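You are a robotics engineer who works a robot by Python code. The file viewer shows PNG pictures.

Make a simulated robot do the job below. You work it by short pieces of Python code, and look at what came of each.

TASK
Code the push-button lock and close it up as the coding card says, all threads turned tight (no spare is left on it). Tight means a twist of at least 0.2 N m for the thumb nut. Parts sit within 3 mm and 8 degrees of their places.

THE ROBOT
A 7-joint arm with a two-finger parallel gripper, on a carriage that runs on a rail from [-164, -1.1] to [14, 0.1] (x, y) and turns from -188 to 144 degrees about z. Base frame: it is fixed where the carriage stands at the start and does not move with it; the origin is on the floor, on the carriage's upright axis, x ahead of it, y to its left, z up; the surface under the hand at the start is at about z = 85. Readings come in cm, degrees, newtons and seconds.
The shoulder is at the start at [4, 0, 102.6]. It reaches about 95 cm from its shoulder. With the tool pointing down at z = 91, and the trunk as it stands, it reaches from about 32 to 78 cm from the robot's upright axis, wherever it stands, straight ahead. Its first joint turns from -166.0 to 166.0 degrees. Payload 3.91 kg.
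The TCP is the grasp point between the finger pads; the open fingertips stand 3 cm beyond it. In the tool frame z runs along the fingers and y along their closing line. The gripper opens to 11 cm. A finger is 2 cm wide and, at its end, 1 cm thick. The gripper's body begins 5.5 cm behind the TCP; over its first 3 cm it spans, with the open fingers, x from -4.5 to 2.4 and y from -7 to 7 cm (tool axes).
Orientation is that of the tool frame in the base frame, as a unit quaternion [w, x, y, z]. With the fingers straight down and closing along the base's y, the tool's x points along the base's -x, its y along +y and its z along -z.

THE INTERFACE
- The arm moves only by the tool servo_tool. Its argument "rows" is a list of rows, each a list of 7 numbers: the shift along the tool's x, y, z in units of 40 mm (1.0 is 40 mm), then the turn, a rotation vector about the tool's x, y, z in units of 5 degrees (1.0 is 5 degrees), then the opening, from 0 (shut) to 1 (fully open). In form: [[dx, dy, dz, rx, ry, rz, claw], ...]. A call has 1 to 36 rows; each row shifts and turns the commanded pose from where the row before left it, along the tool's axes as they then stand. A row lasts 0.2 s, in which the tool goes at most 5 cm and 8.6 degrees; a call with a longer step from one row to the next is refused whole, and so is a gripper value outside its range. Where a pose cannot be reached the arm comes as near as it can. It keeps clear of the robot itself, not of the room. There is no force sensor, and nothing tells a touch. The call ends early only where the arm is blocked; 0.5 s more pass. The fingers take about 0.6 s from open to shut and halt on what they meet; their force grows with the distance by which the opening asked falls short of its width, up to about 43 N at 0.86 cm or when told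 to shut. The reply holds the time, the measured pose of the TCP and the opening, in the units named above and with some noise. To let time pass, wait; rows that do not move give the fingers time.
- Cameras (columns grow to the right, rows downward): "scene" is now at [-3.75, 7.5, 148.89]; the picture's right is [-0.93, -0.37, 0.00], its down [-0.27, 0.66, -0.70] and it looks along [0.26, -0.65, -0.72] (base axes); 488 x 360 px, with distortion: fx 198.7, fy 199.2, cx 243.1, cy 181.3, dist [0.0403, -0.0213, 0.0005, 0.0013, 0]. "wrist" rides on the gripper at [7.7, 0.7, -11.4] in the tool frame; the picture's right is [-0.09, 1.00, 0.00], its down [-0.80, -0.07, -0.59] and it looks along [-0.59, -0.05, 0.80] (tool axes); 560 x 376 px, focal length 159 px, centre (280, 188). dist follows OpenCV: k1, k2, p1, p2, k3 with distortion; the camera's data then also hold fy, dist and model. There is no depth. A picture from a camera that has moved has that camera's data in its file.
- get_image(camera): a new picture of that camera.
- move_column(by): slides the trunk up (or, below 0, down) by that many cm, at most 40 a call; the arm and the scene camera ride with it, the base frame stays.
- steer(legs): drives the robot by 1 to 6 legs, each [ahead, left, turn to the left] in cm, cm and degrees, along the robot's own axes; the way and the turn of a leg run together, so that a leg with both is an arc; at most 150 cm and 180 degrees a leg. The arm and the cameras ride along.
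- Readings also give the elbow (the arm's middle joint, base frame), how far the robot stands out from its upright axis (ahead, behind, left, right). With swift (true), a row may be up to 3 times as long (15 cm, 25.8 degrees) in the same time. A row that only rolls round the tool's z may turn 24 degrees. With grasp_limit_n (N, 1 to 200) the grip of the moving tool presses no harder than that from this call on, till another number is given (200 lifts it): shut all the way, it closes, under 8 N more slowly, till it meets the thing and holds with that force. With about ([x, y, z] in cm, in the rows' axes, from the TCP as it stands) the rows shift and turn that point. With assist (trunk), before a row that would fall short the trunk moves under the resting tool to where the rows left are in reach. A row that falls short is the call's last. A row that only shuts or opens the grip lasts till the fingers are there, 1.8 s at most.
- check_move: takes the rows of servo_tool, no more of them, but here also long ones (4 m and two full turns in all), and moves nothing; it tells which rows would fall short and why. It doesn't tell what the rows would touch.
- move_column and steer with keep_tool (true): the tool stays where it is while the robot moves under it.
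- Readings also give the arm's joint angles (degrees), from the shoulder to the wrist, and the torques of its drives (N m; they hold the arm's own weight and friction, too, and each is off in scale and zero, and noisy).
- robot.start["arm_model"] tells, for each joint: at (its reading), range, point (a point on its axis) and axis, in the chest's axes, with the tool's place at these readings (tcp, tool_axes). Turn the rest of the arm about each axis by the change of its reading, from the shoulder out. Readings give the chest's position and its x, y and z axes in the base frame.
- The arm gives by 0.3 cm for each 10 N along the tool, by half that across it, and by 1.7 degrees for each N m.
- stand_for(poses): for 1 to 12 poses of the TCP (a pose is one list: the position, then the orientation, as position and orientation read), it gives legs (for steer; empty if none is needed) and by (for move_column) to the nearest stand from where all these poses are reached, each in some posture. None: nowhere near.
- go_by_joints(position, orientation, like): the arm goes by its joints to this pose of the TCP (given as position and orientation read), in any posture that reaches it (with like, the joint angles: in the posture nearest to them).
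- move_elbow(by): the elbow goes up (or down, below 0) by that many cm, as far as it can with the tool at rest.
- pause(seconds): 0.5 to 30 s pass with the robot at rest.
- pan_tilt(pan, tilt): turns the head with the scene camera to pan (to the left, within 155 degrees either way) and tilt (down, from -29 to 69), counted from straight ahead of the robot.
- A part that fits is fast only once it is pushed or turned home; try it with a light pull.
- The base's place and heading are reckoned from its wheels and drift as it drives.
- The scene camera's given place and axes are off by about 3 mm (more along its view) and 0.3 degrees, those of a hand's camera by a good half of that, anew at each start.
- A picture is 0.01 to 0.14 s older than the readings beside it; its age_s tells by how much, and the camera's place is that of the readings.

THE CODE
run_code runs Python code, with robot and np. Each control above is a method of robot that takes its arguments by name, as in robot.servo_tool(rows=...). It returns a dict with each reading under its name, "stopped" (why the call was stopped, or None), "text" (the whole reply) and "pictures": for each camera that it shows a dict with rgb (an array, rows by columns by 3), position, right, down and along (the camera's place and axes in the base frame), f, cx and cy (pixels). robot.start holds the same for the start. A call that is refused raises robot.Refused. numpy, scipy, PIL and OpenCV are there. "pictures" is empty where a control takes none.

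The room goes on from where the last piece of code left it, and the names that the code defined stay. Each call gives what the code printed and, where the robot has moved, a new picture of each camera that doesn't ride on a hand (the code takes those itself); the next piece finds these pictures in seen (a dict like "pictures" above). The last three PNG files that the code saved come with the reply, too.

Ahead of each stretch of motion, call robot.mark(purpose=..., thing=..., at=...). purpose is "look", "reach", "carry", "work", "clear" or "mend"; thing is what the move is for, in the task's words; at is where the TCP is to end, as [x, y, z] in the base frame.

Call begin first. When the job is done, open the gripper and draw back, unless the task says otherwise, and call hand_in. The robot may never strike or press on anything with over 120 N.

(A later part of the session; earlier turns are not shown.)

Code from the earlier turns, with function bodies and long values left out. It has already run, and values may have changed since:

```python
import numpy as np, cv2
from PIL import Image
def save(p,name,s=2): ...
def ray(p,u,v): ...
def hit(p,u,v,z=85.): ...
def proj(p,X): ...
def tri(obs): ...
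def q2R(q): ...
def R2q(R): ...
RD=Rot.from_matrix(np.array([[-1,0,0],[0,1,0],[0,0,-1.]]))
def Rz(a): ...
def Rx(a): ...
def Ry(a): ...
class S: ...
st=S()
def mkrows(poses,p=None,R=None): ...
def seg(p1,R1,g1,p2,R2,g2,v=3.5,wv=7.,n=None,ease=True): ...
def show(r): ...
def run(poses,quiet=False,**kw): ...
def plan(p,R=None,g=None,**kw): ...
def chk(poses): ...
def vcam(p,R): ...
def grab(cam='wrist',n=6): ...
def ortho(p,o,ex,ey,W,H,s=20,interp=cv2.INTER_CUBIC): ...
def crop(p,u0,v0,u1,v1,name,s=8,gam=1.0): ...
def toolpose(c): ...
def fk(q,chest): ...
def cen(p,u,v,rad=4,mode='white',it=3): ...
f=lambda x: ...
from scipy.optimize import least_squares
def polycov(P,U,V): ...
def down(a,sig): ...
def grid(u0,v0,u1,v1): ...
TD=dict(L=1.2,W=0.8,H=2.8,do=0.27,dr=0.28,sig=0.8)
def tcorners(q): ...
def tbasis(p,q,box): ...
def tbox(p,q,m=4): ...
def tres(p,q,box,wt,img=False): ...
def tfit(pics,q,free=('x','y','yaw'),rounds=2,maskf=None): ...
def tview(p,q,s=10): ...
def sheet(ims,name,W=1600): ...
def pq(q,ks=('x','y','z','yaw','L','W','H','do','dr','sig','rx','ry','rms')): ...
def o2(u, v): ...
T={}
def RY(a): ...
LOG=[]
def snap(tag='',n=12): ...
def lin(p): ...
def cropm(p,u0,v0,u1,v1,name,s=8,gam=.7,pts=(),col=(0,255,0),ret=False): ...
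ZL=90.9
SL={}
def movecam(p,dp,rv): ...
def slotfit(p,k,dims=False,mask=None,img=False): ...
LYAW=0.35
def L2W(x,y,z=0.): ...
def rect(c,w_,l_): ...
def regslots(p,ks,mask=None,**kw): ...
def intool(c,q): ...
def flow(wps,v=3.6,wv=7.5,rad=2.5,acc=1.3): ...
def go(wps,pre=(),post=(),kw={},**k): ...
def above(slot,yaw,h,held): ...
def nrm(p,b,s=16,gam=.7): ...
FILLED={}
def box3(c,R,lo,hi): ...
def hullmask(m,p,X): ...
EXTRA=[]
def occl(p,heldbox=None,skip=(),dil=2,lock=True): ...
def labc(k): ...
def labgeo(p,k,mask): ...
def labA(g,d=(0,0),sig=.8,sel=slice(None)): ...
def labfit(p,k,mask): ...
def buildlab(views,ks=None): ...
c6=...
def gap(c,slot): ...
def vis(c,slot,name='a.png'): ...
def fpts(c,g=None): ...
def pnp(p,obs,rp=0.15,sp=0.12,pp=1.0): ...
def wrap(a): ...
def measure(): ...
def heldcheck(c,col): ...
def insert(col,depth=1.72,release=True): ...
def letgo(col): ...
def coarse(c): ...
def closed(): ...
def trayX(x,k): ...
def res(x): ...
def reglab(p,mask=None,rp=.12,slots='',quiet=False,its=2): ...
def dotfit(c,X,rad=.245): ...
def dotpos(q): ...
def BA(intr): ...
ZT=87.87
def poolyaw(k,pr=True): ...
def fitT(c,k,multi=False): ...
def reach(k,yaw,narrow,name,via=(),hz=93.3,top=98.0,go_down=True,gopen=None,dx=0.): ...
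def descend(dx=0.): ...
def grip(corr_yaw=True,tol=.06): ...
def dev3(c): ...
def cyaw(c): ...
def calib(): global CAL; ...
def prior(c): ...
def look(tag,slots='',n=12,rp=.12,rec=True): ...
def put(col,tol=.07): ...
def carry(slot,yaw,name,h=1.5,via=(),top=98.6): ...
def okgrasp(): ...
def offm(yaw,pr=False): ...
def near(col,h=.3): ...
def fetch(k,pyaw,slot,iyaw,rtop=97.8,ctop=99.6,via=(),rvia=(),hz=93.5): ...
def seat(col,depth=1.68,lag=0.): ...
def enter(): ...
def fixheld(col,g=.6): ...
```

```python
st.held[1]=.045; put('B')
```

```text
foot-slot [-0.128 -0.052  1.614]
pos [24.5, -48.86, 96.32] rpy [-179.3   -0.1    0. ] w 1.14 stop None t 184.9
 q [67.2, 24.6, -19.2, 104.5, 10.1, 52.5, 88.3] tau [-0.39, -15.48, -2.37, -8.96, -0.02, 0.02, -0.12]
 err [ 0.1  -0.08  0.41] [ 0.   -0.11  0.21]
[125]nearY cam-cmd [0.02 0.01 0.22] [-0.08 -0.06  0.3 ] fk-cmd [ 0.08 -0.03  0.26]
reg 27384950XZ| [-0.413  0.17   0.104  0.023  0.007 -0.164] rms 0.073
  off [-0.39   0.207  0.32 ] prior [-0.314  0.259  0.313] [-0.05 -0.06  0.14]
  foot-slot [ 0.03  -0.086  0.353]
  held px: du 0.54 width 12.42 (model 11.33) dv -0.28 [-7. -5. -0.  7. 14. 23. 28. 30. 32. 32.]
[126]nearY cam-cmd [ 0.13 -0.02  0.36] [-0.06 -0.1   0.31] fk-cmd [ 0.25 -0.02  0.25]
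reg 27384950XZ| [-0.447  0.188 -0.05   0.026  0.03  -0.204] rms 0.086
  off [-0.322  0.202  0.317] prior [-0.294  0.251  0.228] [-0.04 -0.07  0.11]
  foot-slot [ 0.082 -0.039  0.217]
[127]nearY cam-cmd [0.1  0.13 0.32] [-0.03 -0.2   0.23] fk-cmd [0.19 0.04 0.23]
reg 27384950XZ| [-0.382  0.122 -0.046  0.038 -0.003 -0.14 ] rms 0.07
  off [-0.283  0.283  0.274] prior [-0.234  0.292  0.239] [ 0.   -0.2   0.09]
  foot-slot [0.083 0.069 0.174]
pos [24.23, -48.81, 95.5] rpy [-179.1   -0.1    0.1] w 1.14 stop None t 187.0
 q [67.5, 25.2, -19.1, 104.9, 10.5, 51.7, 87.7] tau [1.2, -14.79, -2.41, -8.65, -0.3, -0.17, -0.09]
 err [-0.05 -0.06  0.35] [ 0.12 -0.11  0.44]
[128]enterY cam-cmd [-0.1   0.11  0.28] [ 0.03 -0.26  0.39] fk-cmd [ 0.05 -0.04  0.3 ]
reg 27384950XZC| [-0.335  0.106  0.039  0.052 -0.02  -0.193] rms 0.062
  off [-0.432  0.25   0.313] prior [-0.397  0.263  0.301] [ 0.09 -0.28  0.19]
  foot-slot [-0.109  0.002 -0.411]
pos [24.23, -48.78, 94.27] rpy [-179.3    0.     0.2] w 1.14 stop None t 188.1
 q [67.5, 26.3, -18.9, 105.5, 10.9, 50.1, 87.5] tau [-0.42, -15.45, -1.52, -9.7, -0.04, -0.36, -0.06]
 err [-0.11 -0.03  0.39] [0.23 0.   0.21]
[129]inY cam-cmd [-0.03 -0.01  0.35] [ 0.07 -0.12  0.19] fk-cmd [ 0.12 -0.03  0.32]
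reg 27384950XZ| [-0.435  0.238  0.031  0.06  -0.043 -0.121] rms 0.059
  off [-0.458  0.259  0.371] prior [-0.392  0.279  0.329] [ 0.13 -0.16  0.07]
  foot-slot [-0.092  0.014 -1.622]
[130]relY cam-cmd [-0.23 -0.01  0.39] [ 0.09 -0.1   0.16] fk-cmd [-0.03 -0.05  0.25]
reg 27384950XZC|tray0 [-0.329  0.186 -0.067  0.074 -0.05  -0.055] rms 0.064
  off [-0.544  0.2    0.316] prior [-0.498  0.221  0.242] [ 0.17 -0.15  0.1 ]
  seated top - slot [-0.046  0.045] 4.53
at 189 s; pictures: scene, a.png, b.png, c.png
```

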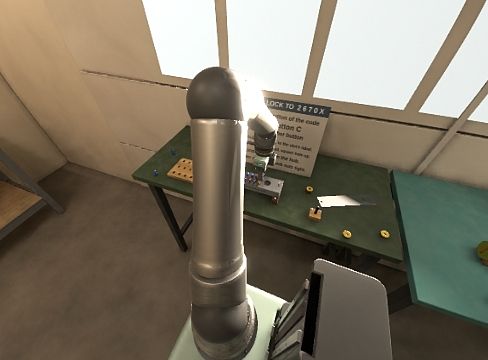

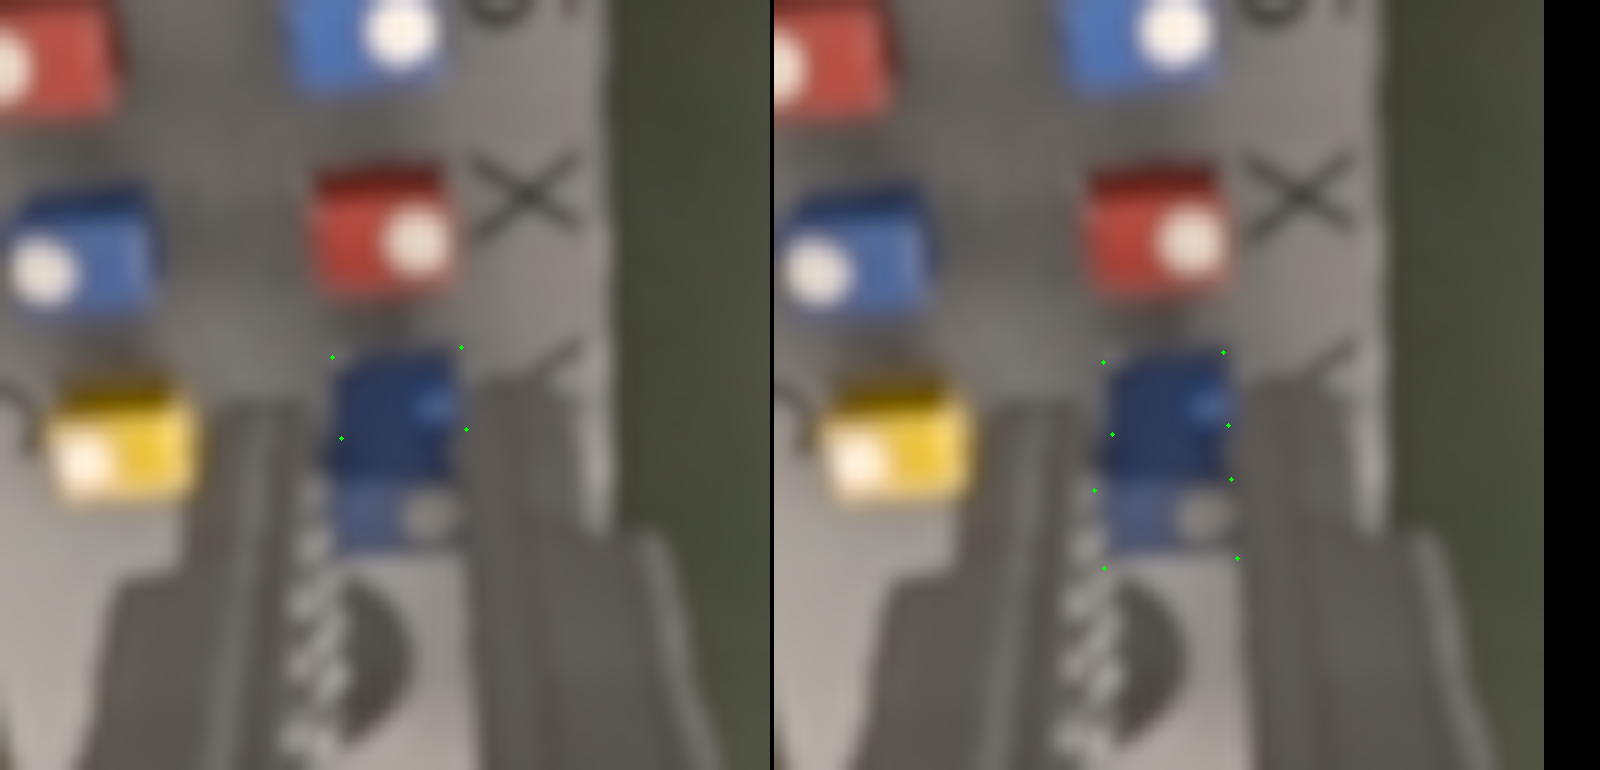

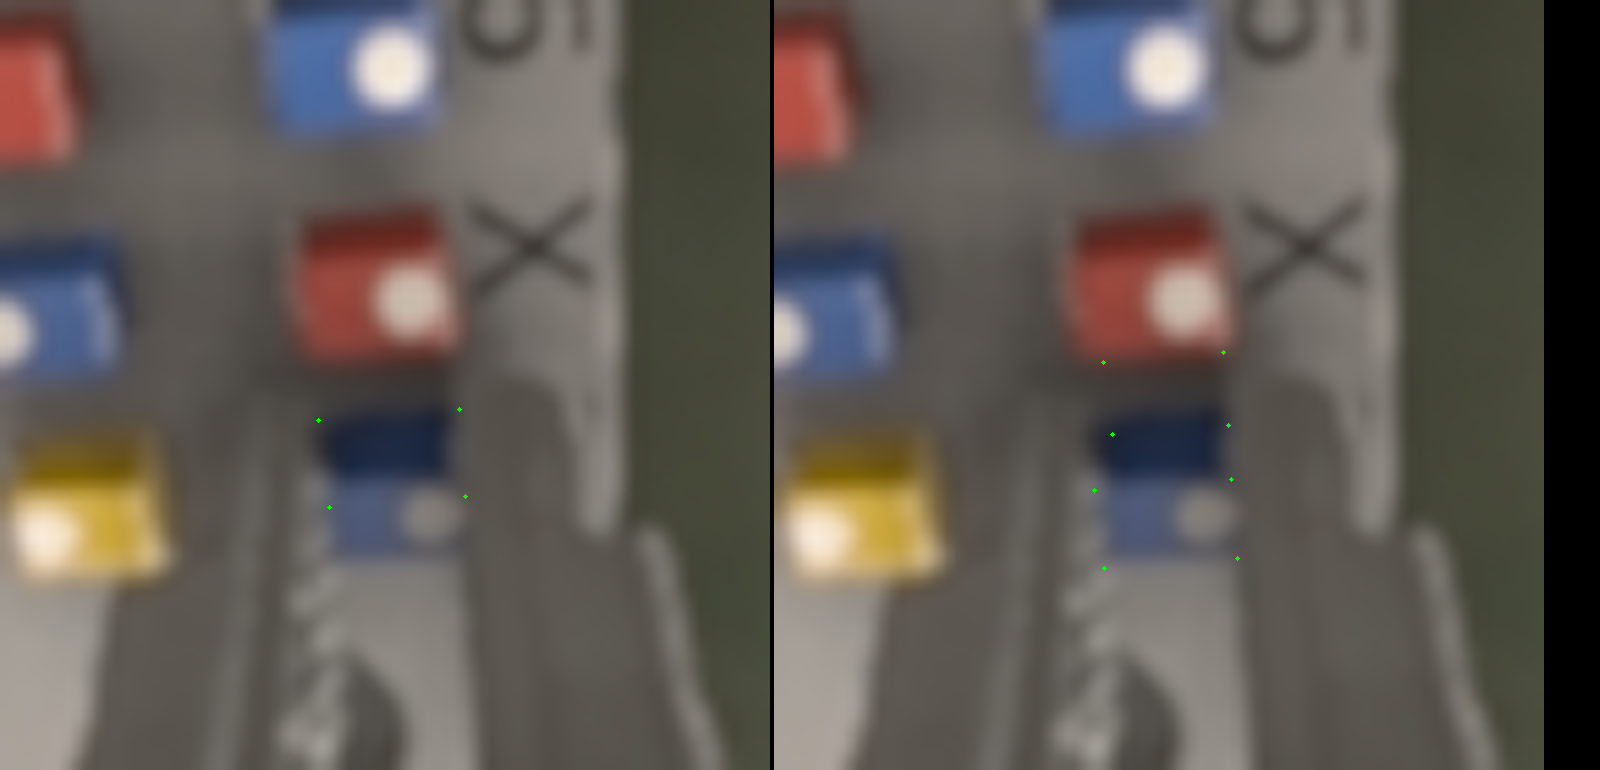

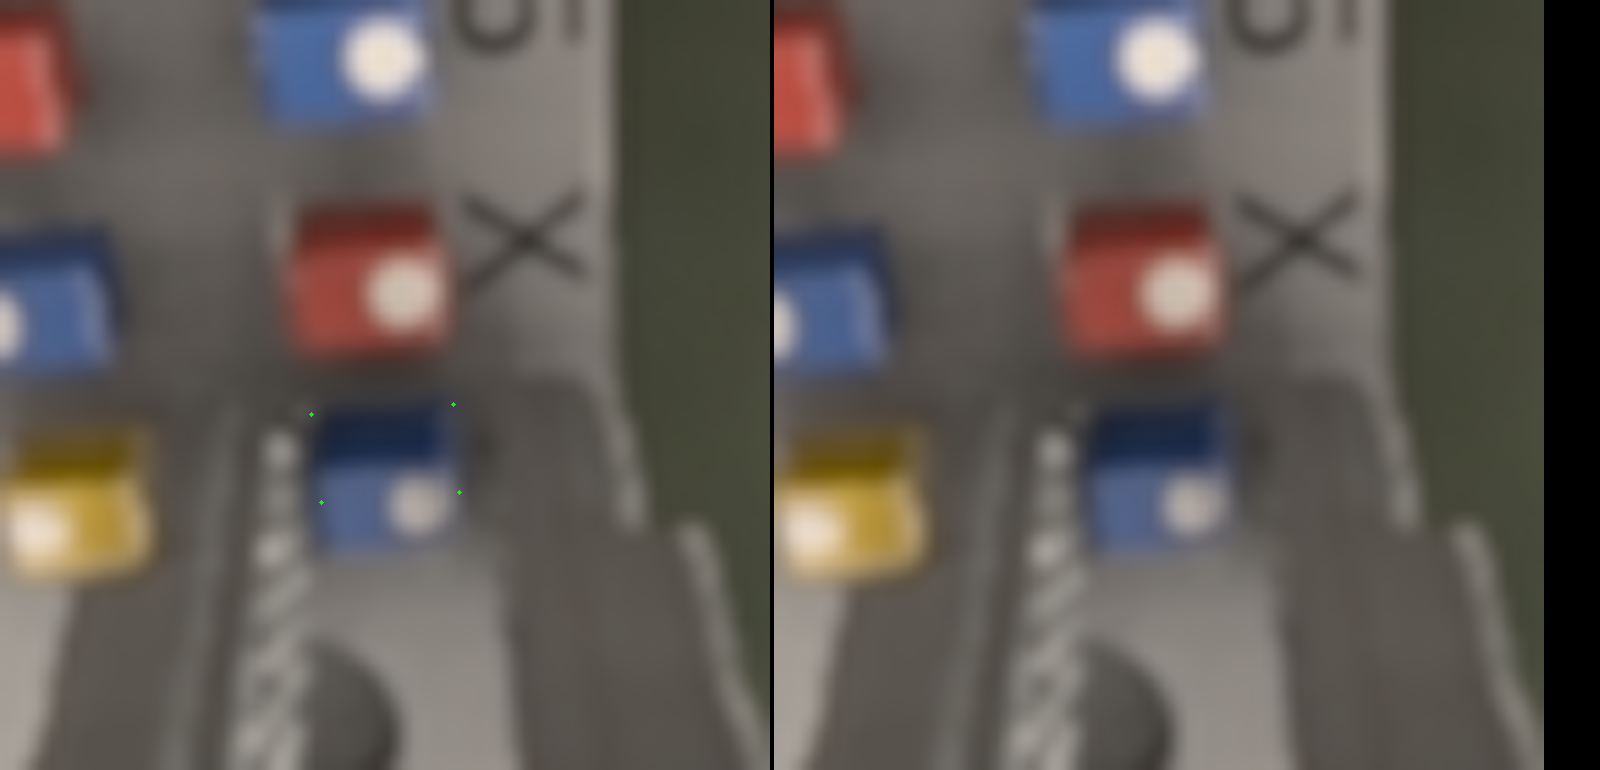

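```python
for k in '12345XY67890ZC':
    X=SL[k]+Rz(LYAW).apply([0,.32 if k in'67890ZC' else -.32,1.0]); obs=[]
    for c in LOG[4:]:
        if k in c.get('filled',{}) and len(c.get('obs',[]))>=6 and (X-c['position'])@c['along']>3:
            u,v=proj(c,X)[0]
            if not(5<u<555 and 5<v<370): continue
            m=occl(c,c.get('heldbox'),lock=False)
            if m[int(v),int(u)]==0: continue
            o=dotfit(c,X)
            if o and o[1]<.08 and o[2]<2: obs.append((c,*o[0]))
    if len(obs)>3: P,e=tri(obs); print(k,FILLED[k],len(obs),(P-X).round(2),np.std(e).round(2))
cropm(LOG[46],0,80,240,240,'a.png',6,.7); cropm(LOG[9],0,70,240,230,'b.png',6,.7); cropm(LOG[7],0,0,400,200,'c.png',4,.7)
```

```text
1 B 15 [-0.01  0.04 -0.01] 0.07
2 R 54 [ 0.02 -0.   -0.01] 0.07
3 B 24 [-0.02  0.05  0.01] 0.08
4 B 18 [-0.03  0.03  0.02] 0.06
5 B 14 [-0.03 -0.01  0.01] 0.07
X R 65 [ 0.03 -0.01  0.02] 0.08
6 R 22 [-0.02  0.03  0.  ] 0.08
7 R 35 [0.04 0.01 0.  ] 0.06
8 B 26 [-0.01 -0.02  0.01] 0.07
9 B 36 [ 0.03 -0.02  0.01] 0.06
0 R 73 [-0.04  0.05  0.01] 0.07
Z B 11 [ 0.02  0.   -0.  ] 0.06
C Y 36 [ 0.   -0.    0.02] 0.22
at 189 s; pictures: a.png, b.png, c.png
```

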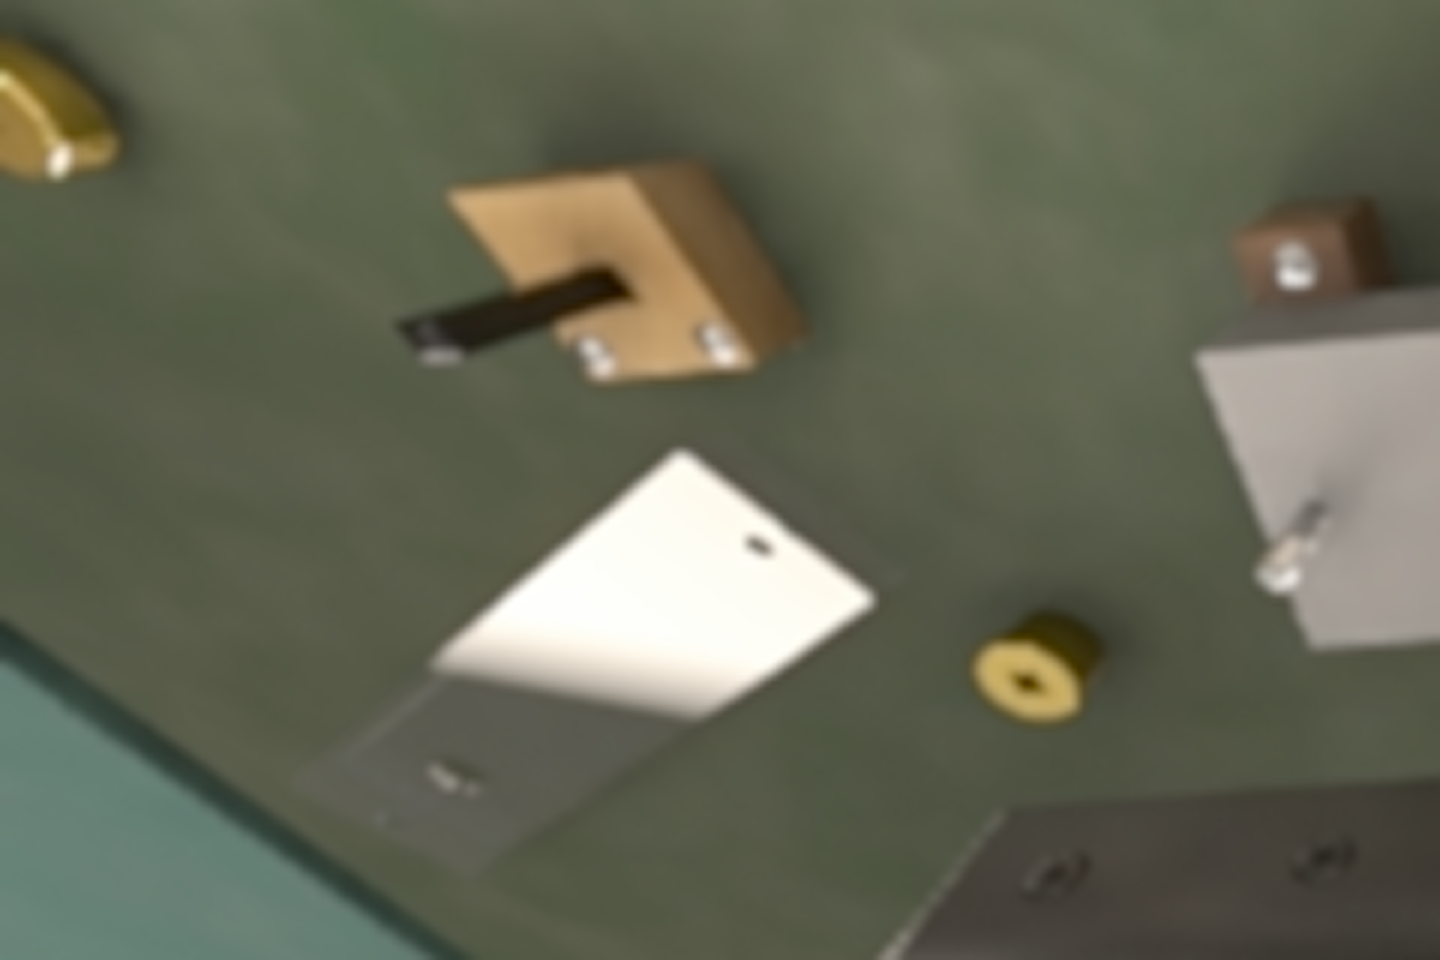

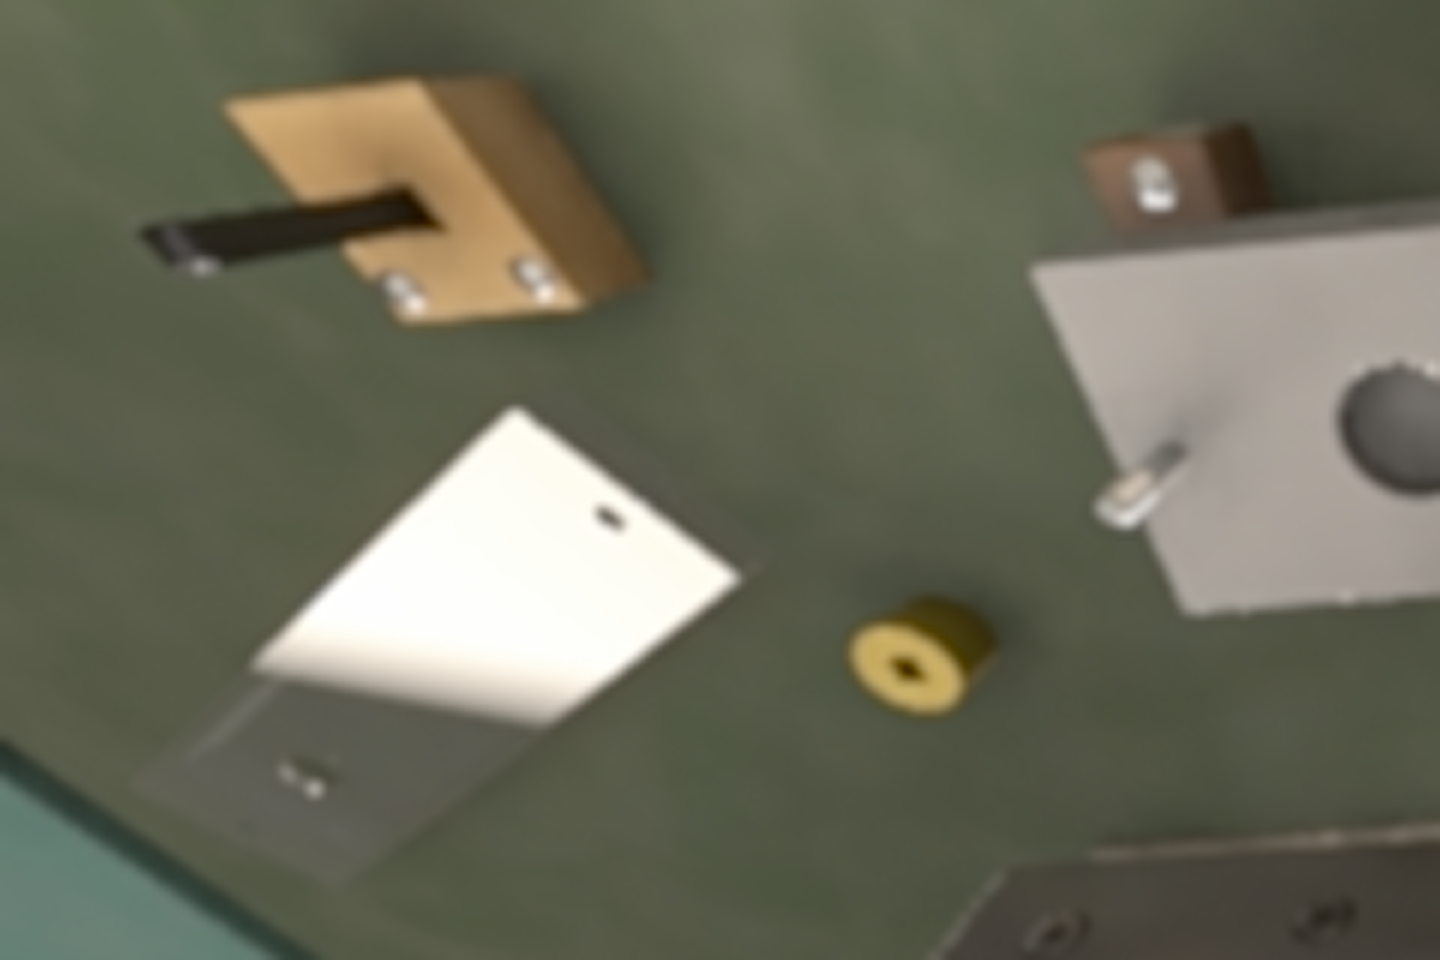

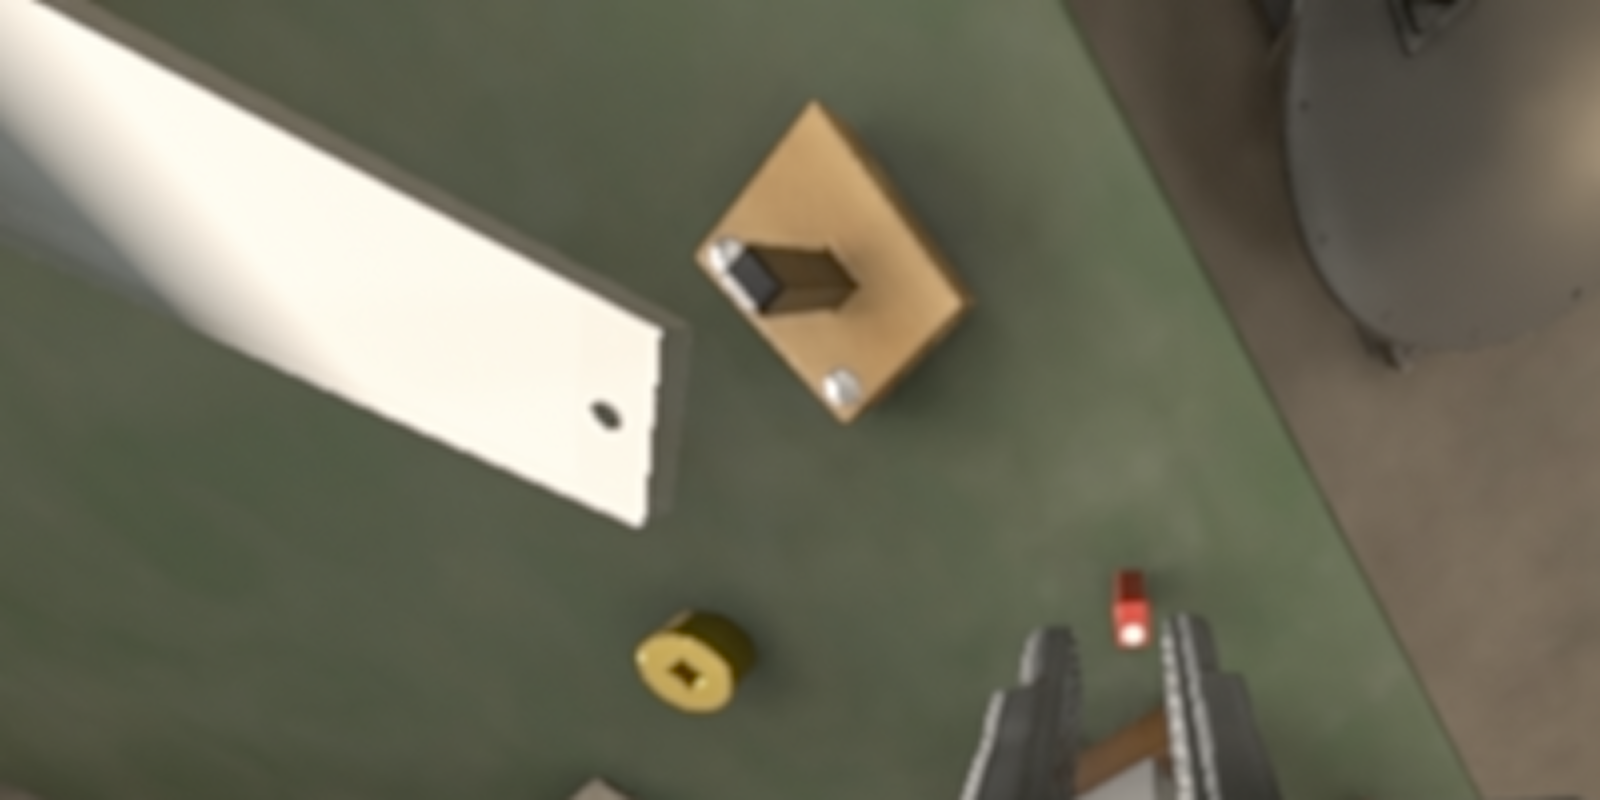

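```python
from scipy.spatial import ConvexHull
TT=np.linspace(0,2*np.pi,28,endpoint=False)
def circ(c,r): return np.asarray(c)+r*np.c_[np.cos(TT),np.sin(TT),0*TT]
def sq(c,a,yaw): return np.asarray(c)+Rz(yaw).apply(np.array([[1,1,0],[-1,1,0],[-1,-1,0],[1,-1,0]])*a/2)
def hull(A): return A[ConvexHull(A).vertices]
def gfit(pics,q,free,pts,layers,maskf=None,rounds=2,step={},ret=False,fs=6,dil=5):
    """pts(q)->3D extent; layers(p,q,U,V)->(list of coverage layers, silhouette)"""
    q=dict(q); L=[lin(p) for p in pics]
    def basis(p,q,b):
        U,V=grid(*b); ls,sil=layers(p,q,U,V); un=(U-U.mean())/10; vn=(V-V.mean())/10; out=[]
        for l in ls+[1-sil]: out+=[l,l*un,l*vn]
        return np.stack([down(l,.85) for l in out],-1),down(sil,.85)
    def res(p,q,b,wt,img=False):
        A=basis(p,q,b)[0]; I=p['f32'][b[1]:b[3],b[0]:b[2]]; Aw=(A*wt[...,None]).reshape(-1,A.shape[-1]); Iw=(I*wt[...,None]).reshape(-1,3)
        co=np.linalg.solve(Aw.T@Aw+np.diag(np.tile([1e-3,.05,.05],A.shape[-1]//3)),Aw.T@Iw)
        return (I,A@co) if img else (Aw@co-Iw).ravel()
    for it in range(rounds):
        bs=[];ws=[]
        for p in L:
            A=proj(p,pts(q)); b=(max(int(A[:,0].min())-4,0),max(int(A[:,1].min())-4,0),min(int(A[:,0].max())+6,560),min(int(A[:,1].max())+6,376))
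            wt=cv2.dilate((basis(p,q,b)[1]>.3).astype(np.uint8),np.ones((dil,dil),np.uint8)).astype(float)
            if maskf: wt=wt*maskf(p)[b[1]:b[3],b[0]:b[2]]
            bs.append(b);ws.append(wt)
        q0=dict(q); mk=lambda x:{**q0,**{k:q0[k]+(v-1)*step.get(k,10 if 'yaw' in k else .2) for k,v in zip(free,x)}}
        s_=least_squares(lambda x:np.concatenate([res(p,mk(x),b,w_) for p,b,w_ in zip(L,bs,ws)]),np.ones(len(free)),diff_step=.03,loss='soft_l1',f_scale=fs,max_nfev=20,xtol=1e-3); q=mk(s_.x)
    q['rms']=np.sqrt((s_.fun**2).sum()/sum(w_.sum()*3 for w_ in ws)); print('  fit',{k:round(float(v),2) for k,v in q.items()})
    if ret:
        ims=[]
        for p,b,w_ in zip(L,bs,ws):
            I,M=res(p,q,b,w_,True); s=max(3,int(300/max(I.shape))); up=lambda a:np.ascontiguousarray((255*(np.clip(cv2.resize(a.astype(np.float32),None,fx=s,fy=s,interpolation=cv2.INTER_CUBIC)/382,0,1))**.36).astype(np.uint8))
            I,M=up(I),up(M*w_[...,None])
            for pt in ((proj(p,pts(q))-b[:2]+.5)*s): cv2.circle(I,tuple(int(x) for x in pt),1,(0,255,0),-1)
            ims.append(np.hstack([I,M]))
        return q,ims
    return q
def C(q): return np.array([q['x'],q['y'],q['z']])
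def hubpts(q): return np.r_[circ(C(q),q['r']),circ(C(q)-[0,0,q['H']],q['r']),sq(C(q),q['a'],q['yaw'])]
def hublay(p,q,U,V):
    P=proj(p,hubpts(q)); top=polycov(P[:28],U,V); sil=polycov(hull(P[:56]),U,V); h=polycov(P[56:],U,V)
    return [top*(1-h),h,np.clip(sil-top,0,1)],sil
vs=[LOG[9],LOG[46],c6,LOG[27]]
X,e=tri([(LOG[9],907/6,70+667/6),(LOG[46],1027/6,80+682/6),(c6,f(346),f(541))]); print(X,e)
HUB,ims=gfit(vs,dict(x=X[0],y=X[1],z=X[2],r=1.3,H=2.3,a=.9,yaw=-10),('x','y','z','r','H','a','yaw'),hubpts,hublay,ret=True)
c7_=LOG[7]; c7_['position']=c7_['position']+prior(c7_)-toolpose(c7_)[0]
q,im2=gfit([c7_],HUB,('x','y','r','H','a','yaw'),hubpts,hublay,ret=True); ims+=im2
def wellpts(q): return circ([q['x'],q['y'],ZL],q['r'])
def welllay(p,q,U,V): s_=polycov(proj(p,wellpts(q)),U,V); return [s_],s_
for i in(9,16,27,56,66,85,104):
    q,im2=gfit([LOG[i]],dict(x=20.9,y=-47.15,r=1.35),('x','y','r'),wellpts,welllay,ret=True)
    if i in(9,104): ims+=im2
sheet(ims,'a.png'); print(L2W(-8.9,0))
Image.fromarray(ortho(LOG[104],[24,-50,90.9],[-1,0,0],[0,1,0],10,6,140)).save('b.png')
```

```text
[  4.354 -53.953  87.004] [array([0.3 , 0.06]), array([-0.03, -0.41]), array([-0.31,  0.39])]
  fit {'x': 4.18, 'y': -54.0, 'z': 86.91, 'r': 1.33, 'H': 2.01, 'a': 0.86, 'yaw': -2.01, 'rms': 3.74}
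  fit {'x': 4.41, 'y': -54.03, 'z': 86.91, 'r': 1.32, 'H': 2.05, 'a': 0.83, 'yaw': -0.59, 'rms': 6.52}
  fit {'x': 20.89, 'y': -47.12, 'r': 1.36, 'rms': 6.86}
  fit {'x': 20.91, 'y': -47.12, 'r': 1.35, 'rms': 5.56}
  fit {'x': 20.93, 'y': -47.12, 'r': 1.36, 'rms': 7.06}
  fit {'x': 20.88, 'y': -47.13, 'r': 1.37, 'rms': 6.5}
  fit {'x': 20.89, 'y': -47.12, 'r': 1.37, 'rms': 6.68}
  fit {'x': 20.9, 'y': -47.14, 'r': 1.37, 'rms': 6.64}
  fit {'x': 20.87, 'y': -47.15, 'r': 1.36, 'rms': 7.6}
[ 20.9   -47.154  90.9  ]
at 189 s; pictures: a.png, b.png
```

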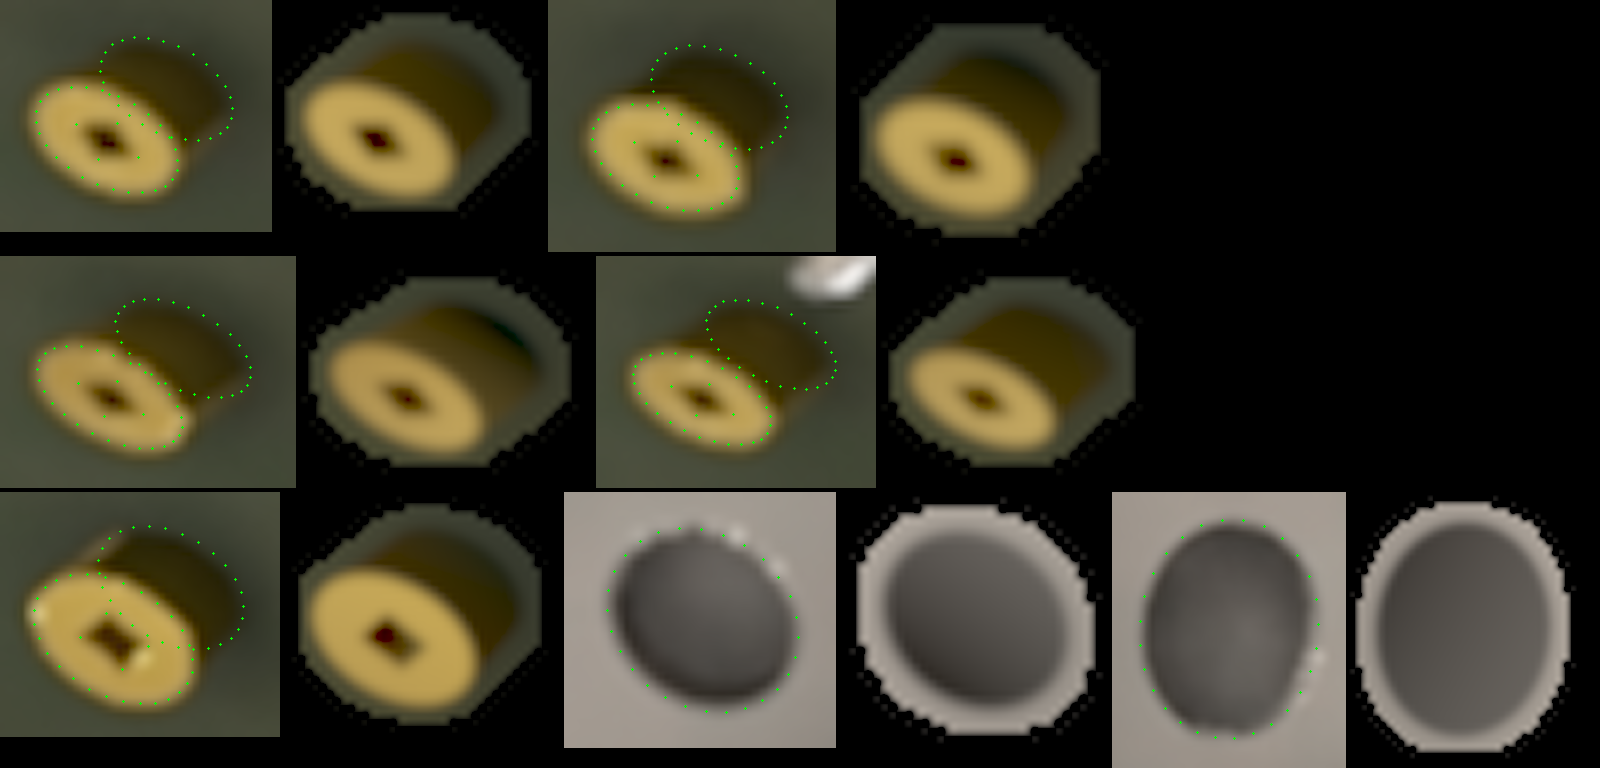

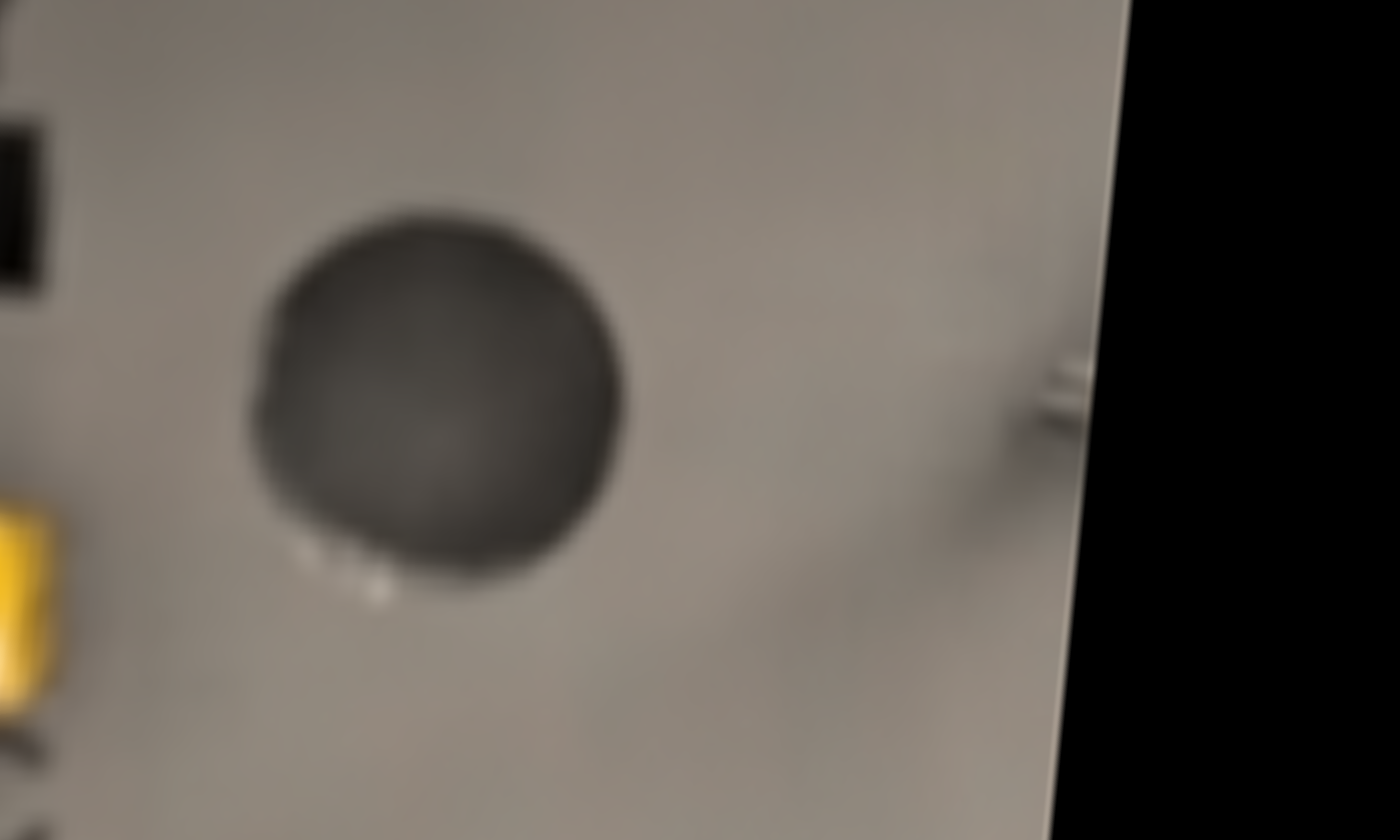

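```python
for i,c in enumerate(LOG):
    p,R=toolpose(c)
    yaw=np.degrees((R*RD.inv()).as_rotvec()[2])
    print(i,c.get('tag'),p.round(1),round(yaw),c.get('reg'),end=' | ')
print()
print(list(seen.keys()), {k:(v.shape if hasattr(v,'shape') else v) for k,v in seen['scene'].items()})
print(HUB, EXTRA, CAL, st.tilt.as_rotvec())
```

```text
0 hoverR4 [ 37.1 -55.9  95.5] -9 None | 1 graspR4 [ 37.  -56.2  90.1] -12 None | 2 closed [ 37.  -56.2  90.1] -12 None | 3 hover2 [ 33.5 -48.8  98.7] -89 None | 4 near2 [ 33.6 -48.5  96.1] -90 None | 5 in2 [ 33.6 -48.4  95.4] -90 None | 6 rel2 [ 33.7 -48.5  94.1] -90 None | 7 hoverR1 [ 10.7 -41.6  93.1] -31 False | 8 graspR1 [ 11.1 -41.3  90.1] -30 False | 9 hoverX [ 26.1 -48.6  97.4] -89 True | 10 nearX [ 26.  -48.6  96.2] -90 True | 11 inX [ 26.  -48.6  94.2] -90 True | 12 relX [ 26.  -48.7  94.2] -90 True | 13 hoverR2 [ 24.2 -39.2  93.3] -160 False | 14 graspR2 [ 24.2 -39.2  90.1] -160 False | 15 closed [ 24.2 -39.2  90.1] -160 True | 16 hover0 [ 27.9 -45.6  97.3] -90 True | 17 near0 [ 28.  -45.8  96.3] -90 True | 18 again [ 28.  -45.8  96.3] -90 True | 19 near0 [ 27.9 -45.7  96.1] -90 True | 20 enter0 [ 27.9 -45.7  95.3] -90 True | 21 in0 [ 27.9 -45.7  94.1] -90 True | 22 rel0 [ 27.9 -45.5  94.1] -90 True | 23 hoverR6 [ 57.4 -58.6  93.4] 1 False | 24 graspR6 [ 57.6 -58.7  90.2] -5 False | 25 graspR6 [ 57.6 -58.8  90.1] -3 True | 26 closed [ 57.6 -58.9  90.1] -3 True | 27 hover7 [ 33.4 -45.7  97.2] -89 True | 28 near7 [ 33.7 -45.9  96.2] -89 True | 29 near7 [ 33.6 -45.8  96.1] -89 True | 30 enter7 [ 33.6 -45.9  95.5] -89 True | 31 in7 [ 33.6 -45.9  94.1] -89 True | 32 rel7 [ 33.7 -45.9  94. ] -89 True | 33 hoverR7 [ 58.2 -38.7  93.5] -90 True | 34 graspR7 [ 58.4 -39.3  90.3] -89 True | 35 graspR7 [ 58.3 -39.3  90.2] -89 True | 36 closed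 [ 58.3 -39.3  90.2] -89 True | 37 hover6 [ 35.6 -45.6  97.4] 0 True | 38 near6 [ 35.8 -45.7  96.4] 0 True | 39 near6 [ 35.8 -45.7  96. ] 0 True | 40 enter6 [ 35.8 -45.6  95.6] 0 True | 41 in6 [ 35.8 -45.7  94.3] 0 True | 42 rel6 [ 35.7 -45.6  94.1] 0 True | 43 hoverY [ 43.1 -36.2  93.5] -42 True | 44 graspY [ 43.1 -36.2  90.2] -42 False | 45 closed [ 43.1 -36.2  90.2] -42 False | 46 hoverC [ 24.3 -45.9  97.5] -90 True | 47 nearC [ 24.2 -45.6  96.3] -89 True | 48 nearC [ 24.1 -45.8  96.1] -89 True | 49 nearC [ 24.1 -45.7  96.1] -89 True | 50 enterC [ 24.  -45.7  95.5] -89 True | 51 inC [ 24.1 -45.7  94.3] -90 True | 52 relC [ 24.1 -45.7  94.3] -90 True | 53 hoverB1 [ 23.9 -55.6  93.9] -107 True | 54 graspB1 [ 24.2 -55.5  90.2] -107 True | 55 closed [ 24.2 -55.5  90.2] -107 True | 56 hover9 [ 29.7 -45.7  97.5] 0 True | 57 near9 [ 29.7 -45.8  96.4] 0 True | 58 near9 [ 29.7 -45.8  96.1] 0 True | 59 near9 [ 29.8 -45.7  96.1] 0 True | 60 enter9 [ 29.8 -45.7  95.5] 0 True | 61 in9 [ 29.9 -45.7  94.3] 0 True | 62 rel9 [ 29.9 -45.8  94.3] 0 True | 63 hoverB5 [ 44.4 -39.9  93.7] -23 True | 64 graspB5 [ 44.4 -40.   90.3] -23 True | 65 closed [ 44.4 -40.   90.2] -23 True | 66 hover8 [ 31.7 -45.6  97.7] 0 True | 67 near8 [ 31.6 -45.9  96.3] 0 True | 68 near8 [ 31.6 -45.8  96.1] 0 True | 69 enter8 [ 31.6 -45.7  95.6] 0 True | 70 in8 [ 31.6 -45.8  94.3] 0 True | 71 rel8 [ 31.4 -45.8  94.2] 0 True | 72 hoverB3 [ 43.8 -51.9  93.8] -10 True | 73 graspB3 [ 43.4 -51.7  90.2] -10 True | 74 graspB3 [ 43.4 -51.8  90.1] -10 True | 75 closed [ 43.4 -51.8  90.1] -10 True | 76 hover1 [ 35.4 -48.6  97.2] -1 True | 77 near1 [ 35.4 -48.5  96.2] -1 True | 78 enter1 [ 35.4 -48.5  95.6] -1 True | 79 in1 [ 35.4 -48.4  94.1] -1 True | 80 rel1 [ 35.4 -48.3  94.1] -1 True | 81 hoverB2 [ 42.8 -55.7  93.8] 12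 True | 82 graspB2 [ 42.6 -55.8  90. ] 12 False | 83 graspB2 [ 42.6 -55.8  90.1] 10 False | 84 closed [ 42.6 -55.9  90.2] 10 False | 85 hover3 [ 31.9 -48.8  97.2] 0 True | 86 near3 [ 31.8 -48.5  96.1] 0 True | 87 near3 [ 31.8 -48.5  96.1] 0 True | 88 enter3 [ 31.8 -48.5  95.7] 0 True | 89 in3 [ 31.8 -48.5  94.2] 0 True | 90 rel3 [ 31.7 -48.5  94.1] 0 True | 91 hoverB8 [ 56.5 -36.4  93.6] 3 True | 92 graspB8 [ 56.6 -36.5  90.2] 4 True | 93 closed [ 56.5 -36.5  90.2] 4 True | 94 hover4 [ 30.1 -48.6  97.6] 0 True | 95 near4 [ 29.9 -48.6  96.2] 0 True | 96 near4 [ 30.  -48.5  96.1] 0 True | 97 enter4 [ 30.  -48.5  95.6] 0 True | 98 in4 [ 30.  -48.5  94.2] 0 True | 99 rel4 [ 29.8 -48.4  94.2] 0 True | 100 hoverB7 [ 53.8 -34.9  93.9] 28 True | 101 graspB7 [ 54.  -35.4  90. ] 28 True | 102 graspB7 [ 54.  -35.3  90.1] 28 True | 103 closed [ 54.  -35.3  90.1] 28 True | 104 hover5 [ 28.  -48.6  97.2] -1 True | 105 near5 [ 28.3 -48.5  96.3] -1 True | 106 near5 [ 28.2 -48.5  96. ] -1 True | 107 enter5 [ 28.1 -48.6  95.5] -1 True | 108 in5 [ 28.1 -48.5  94.2] -1 True | 109 rel5 [ 28.1 -48.6  94.2] -1 True | 110 hoverB6 [ 50.  -37.2  93.8] -83 True | 111 graspB6 [ 50.2 -36.9  90.2] -84 True | 112 graspB6 [ 49.8 -37.   90. ] -84 True | 113 closed [ 49.8 -37.   90.1] -84 True | 114 hoverZ [ 25.8 -45.7  97.3] -179 True | 115 nearZ [ 25.9 -45.7  96.1] -179 True | 116 nearZ [ 25.9 -45.7  96. ] -179 True | 117 enterZ [ 26.  -45.7  95.4] -179 True | 118 inZ [ 26.  -45.7  94.1] -179 True | 119 relZ [ 26.  -45.7  94. ] -179 True | 120 hoverB4 [ 44.8 -48.7  93.8] -121 True | 121 graspB4 [ 44.9 -48.7  90.1] -121 True | 122 graspB4 [ 44.9 -48.6  90.1] -121 True | 123 closed [ 45.  -48.6  90.2] -121 True | 124 hoverY [ 23.8 -48.5  97.5] -179 True | 125 nearY [ 24.  -48.6  96.2] -179 True | 126 nearY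 [ 24.1 -48.5  96.1] -179 True | 127 nearY [ 24.1 -48.4  96. ] -179 True | 128 enterY [ 23.9 -48.5  95.5] -179 True | 129 inY [ 23.9 -48.5  94.3] -179 True | 130 relY [ 23.8 -48.5  94.2] -179 True | 
['scene'] {'position': (3,), 'right': (3,), 'down': (3,), 'along': (3,), 'f': 198.7, 'cx': 243.1, 'cy': 181.3, 'fy': 199.2, 'dist': (5,), 'model': 'radial', 'age_s': 0.089, 'rgb': (360, 488, 3)}
{'x': np.float64(4.182692646225238), 'y': np.float64(-53.99809979264304), 'z': np.float64(86.90979687236575), 'r': np.float64(1.3281061059104828), 'H': np.float64(2.012979336655464), 'a': np.float64(0.8625484930012673), 'yaw': np.float64(-2.0142151548467404), 'rms': np.float64(3.739884663847859)} [] [-0.202  0.221 -0.193 -0.09   0.01 ] [0. 0. 0.]
at 189 s; pictures: none, as the robot has not moved
```

```python
def up(p,s=2.8,gam=.75):
    a=cv2.resize(p['f32'] if 'f32' in p else p['rgb'].astype(np.float32),None,fx=s,fy=s,interpolation=cv2.INTER_CUBIC)
    return (255*(np.clip(a,0,255)/255)**gam).astype(np.uint8)
Image.fromarray(up(LOG[7])).save('a.png')
Image.fromarray(up(LOG[46])).save('b.png')
sc=grab('scene',12)
Image.fromarray(up(sc,3.2)).save('c.png')
print(sc['position'])
```

```text
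[ 10.2    7.59 148.9 ]
at 189 s; pictures: a.png, b.png, c.png
```

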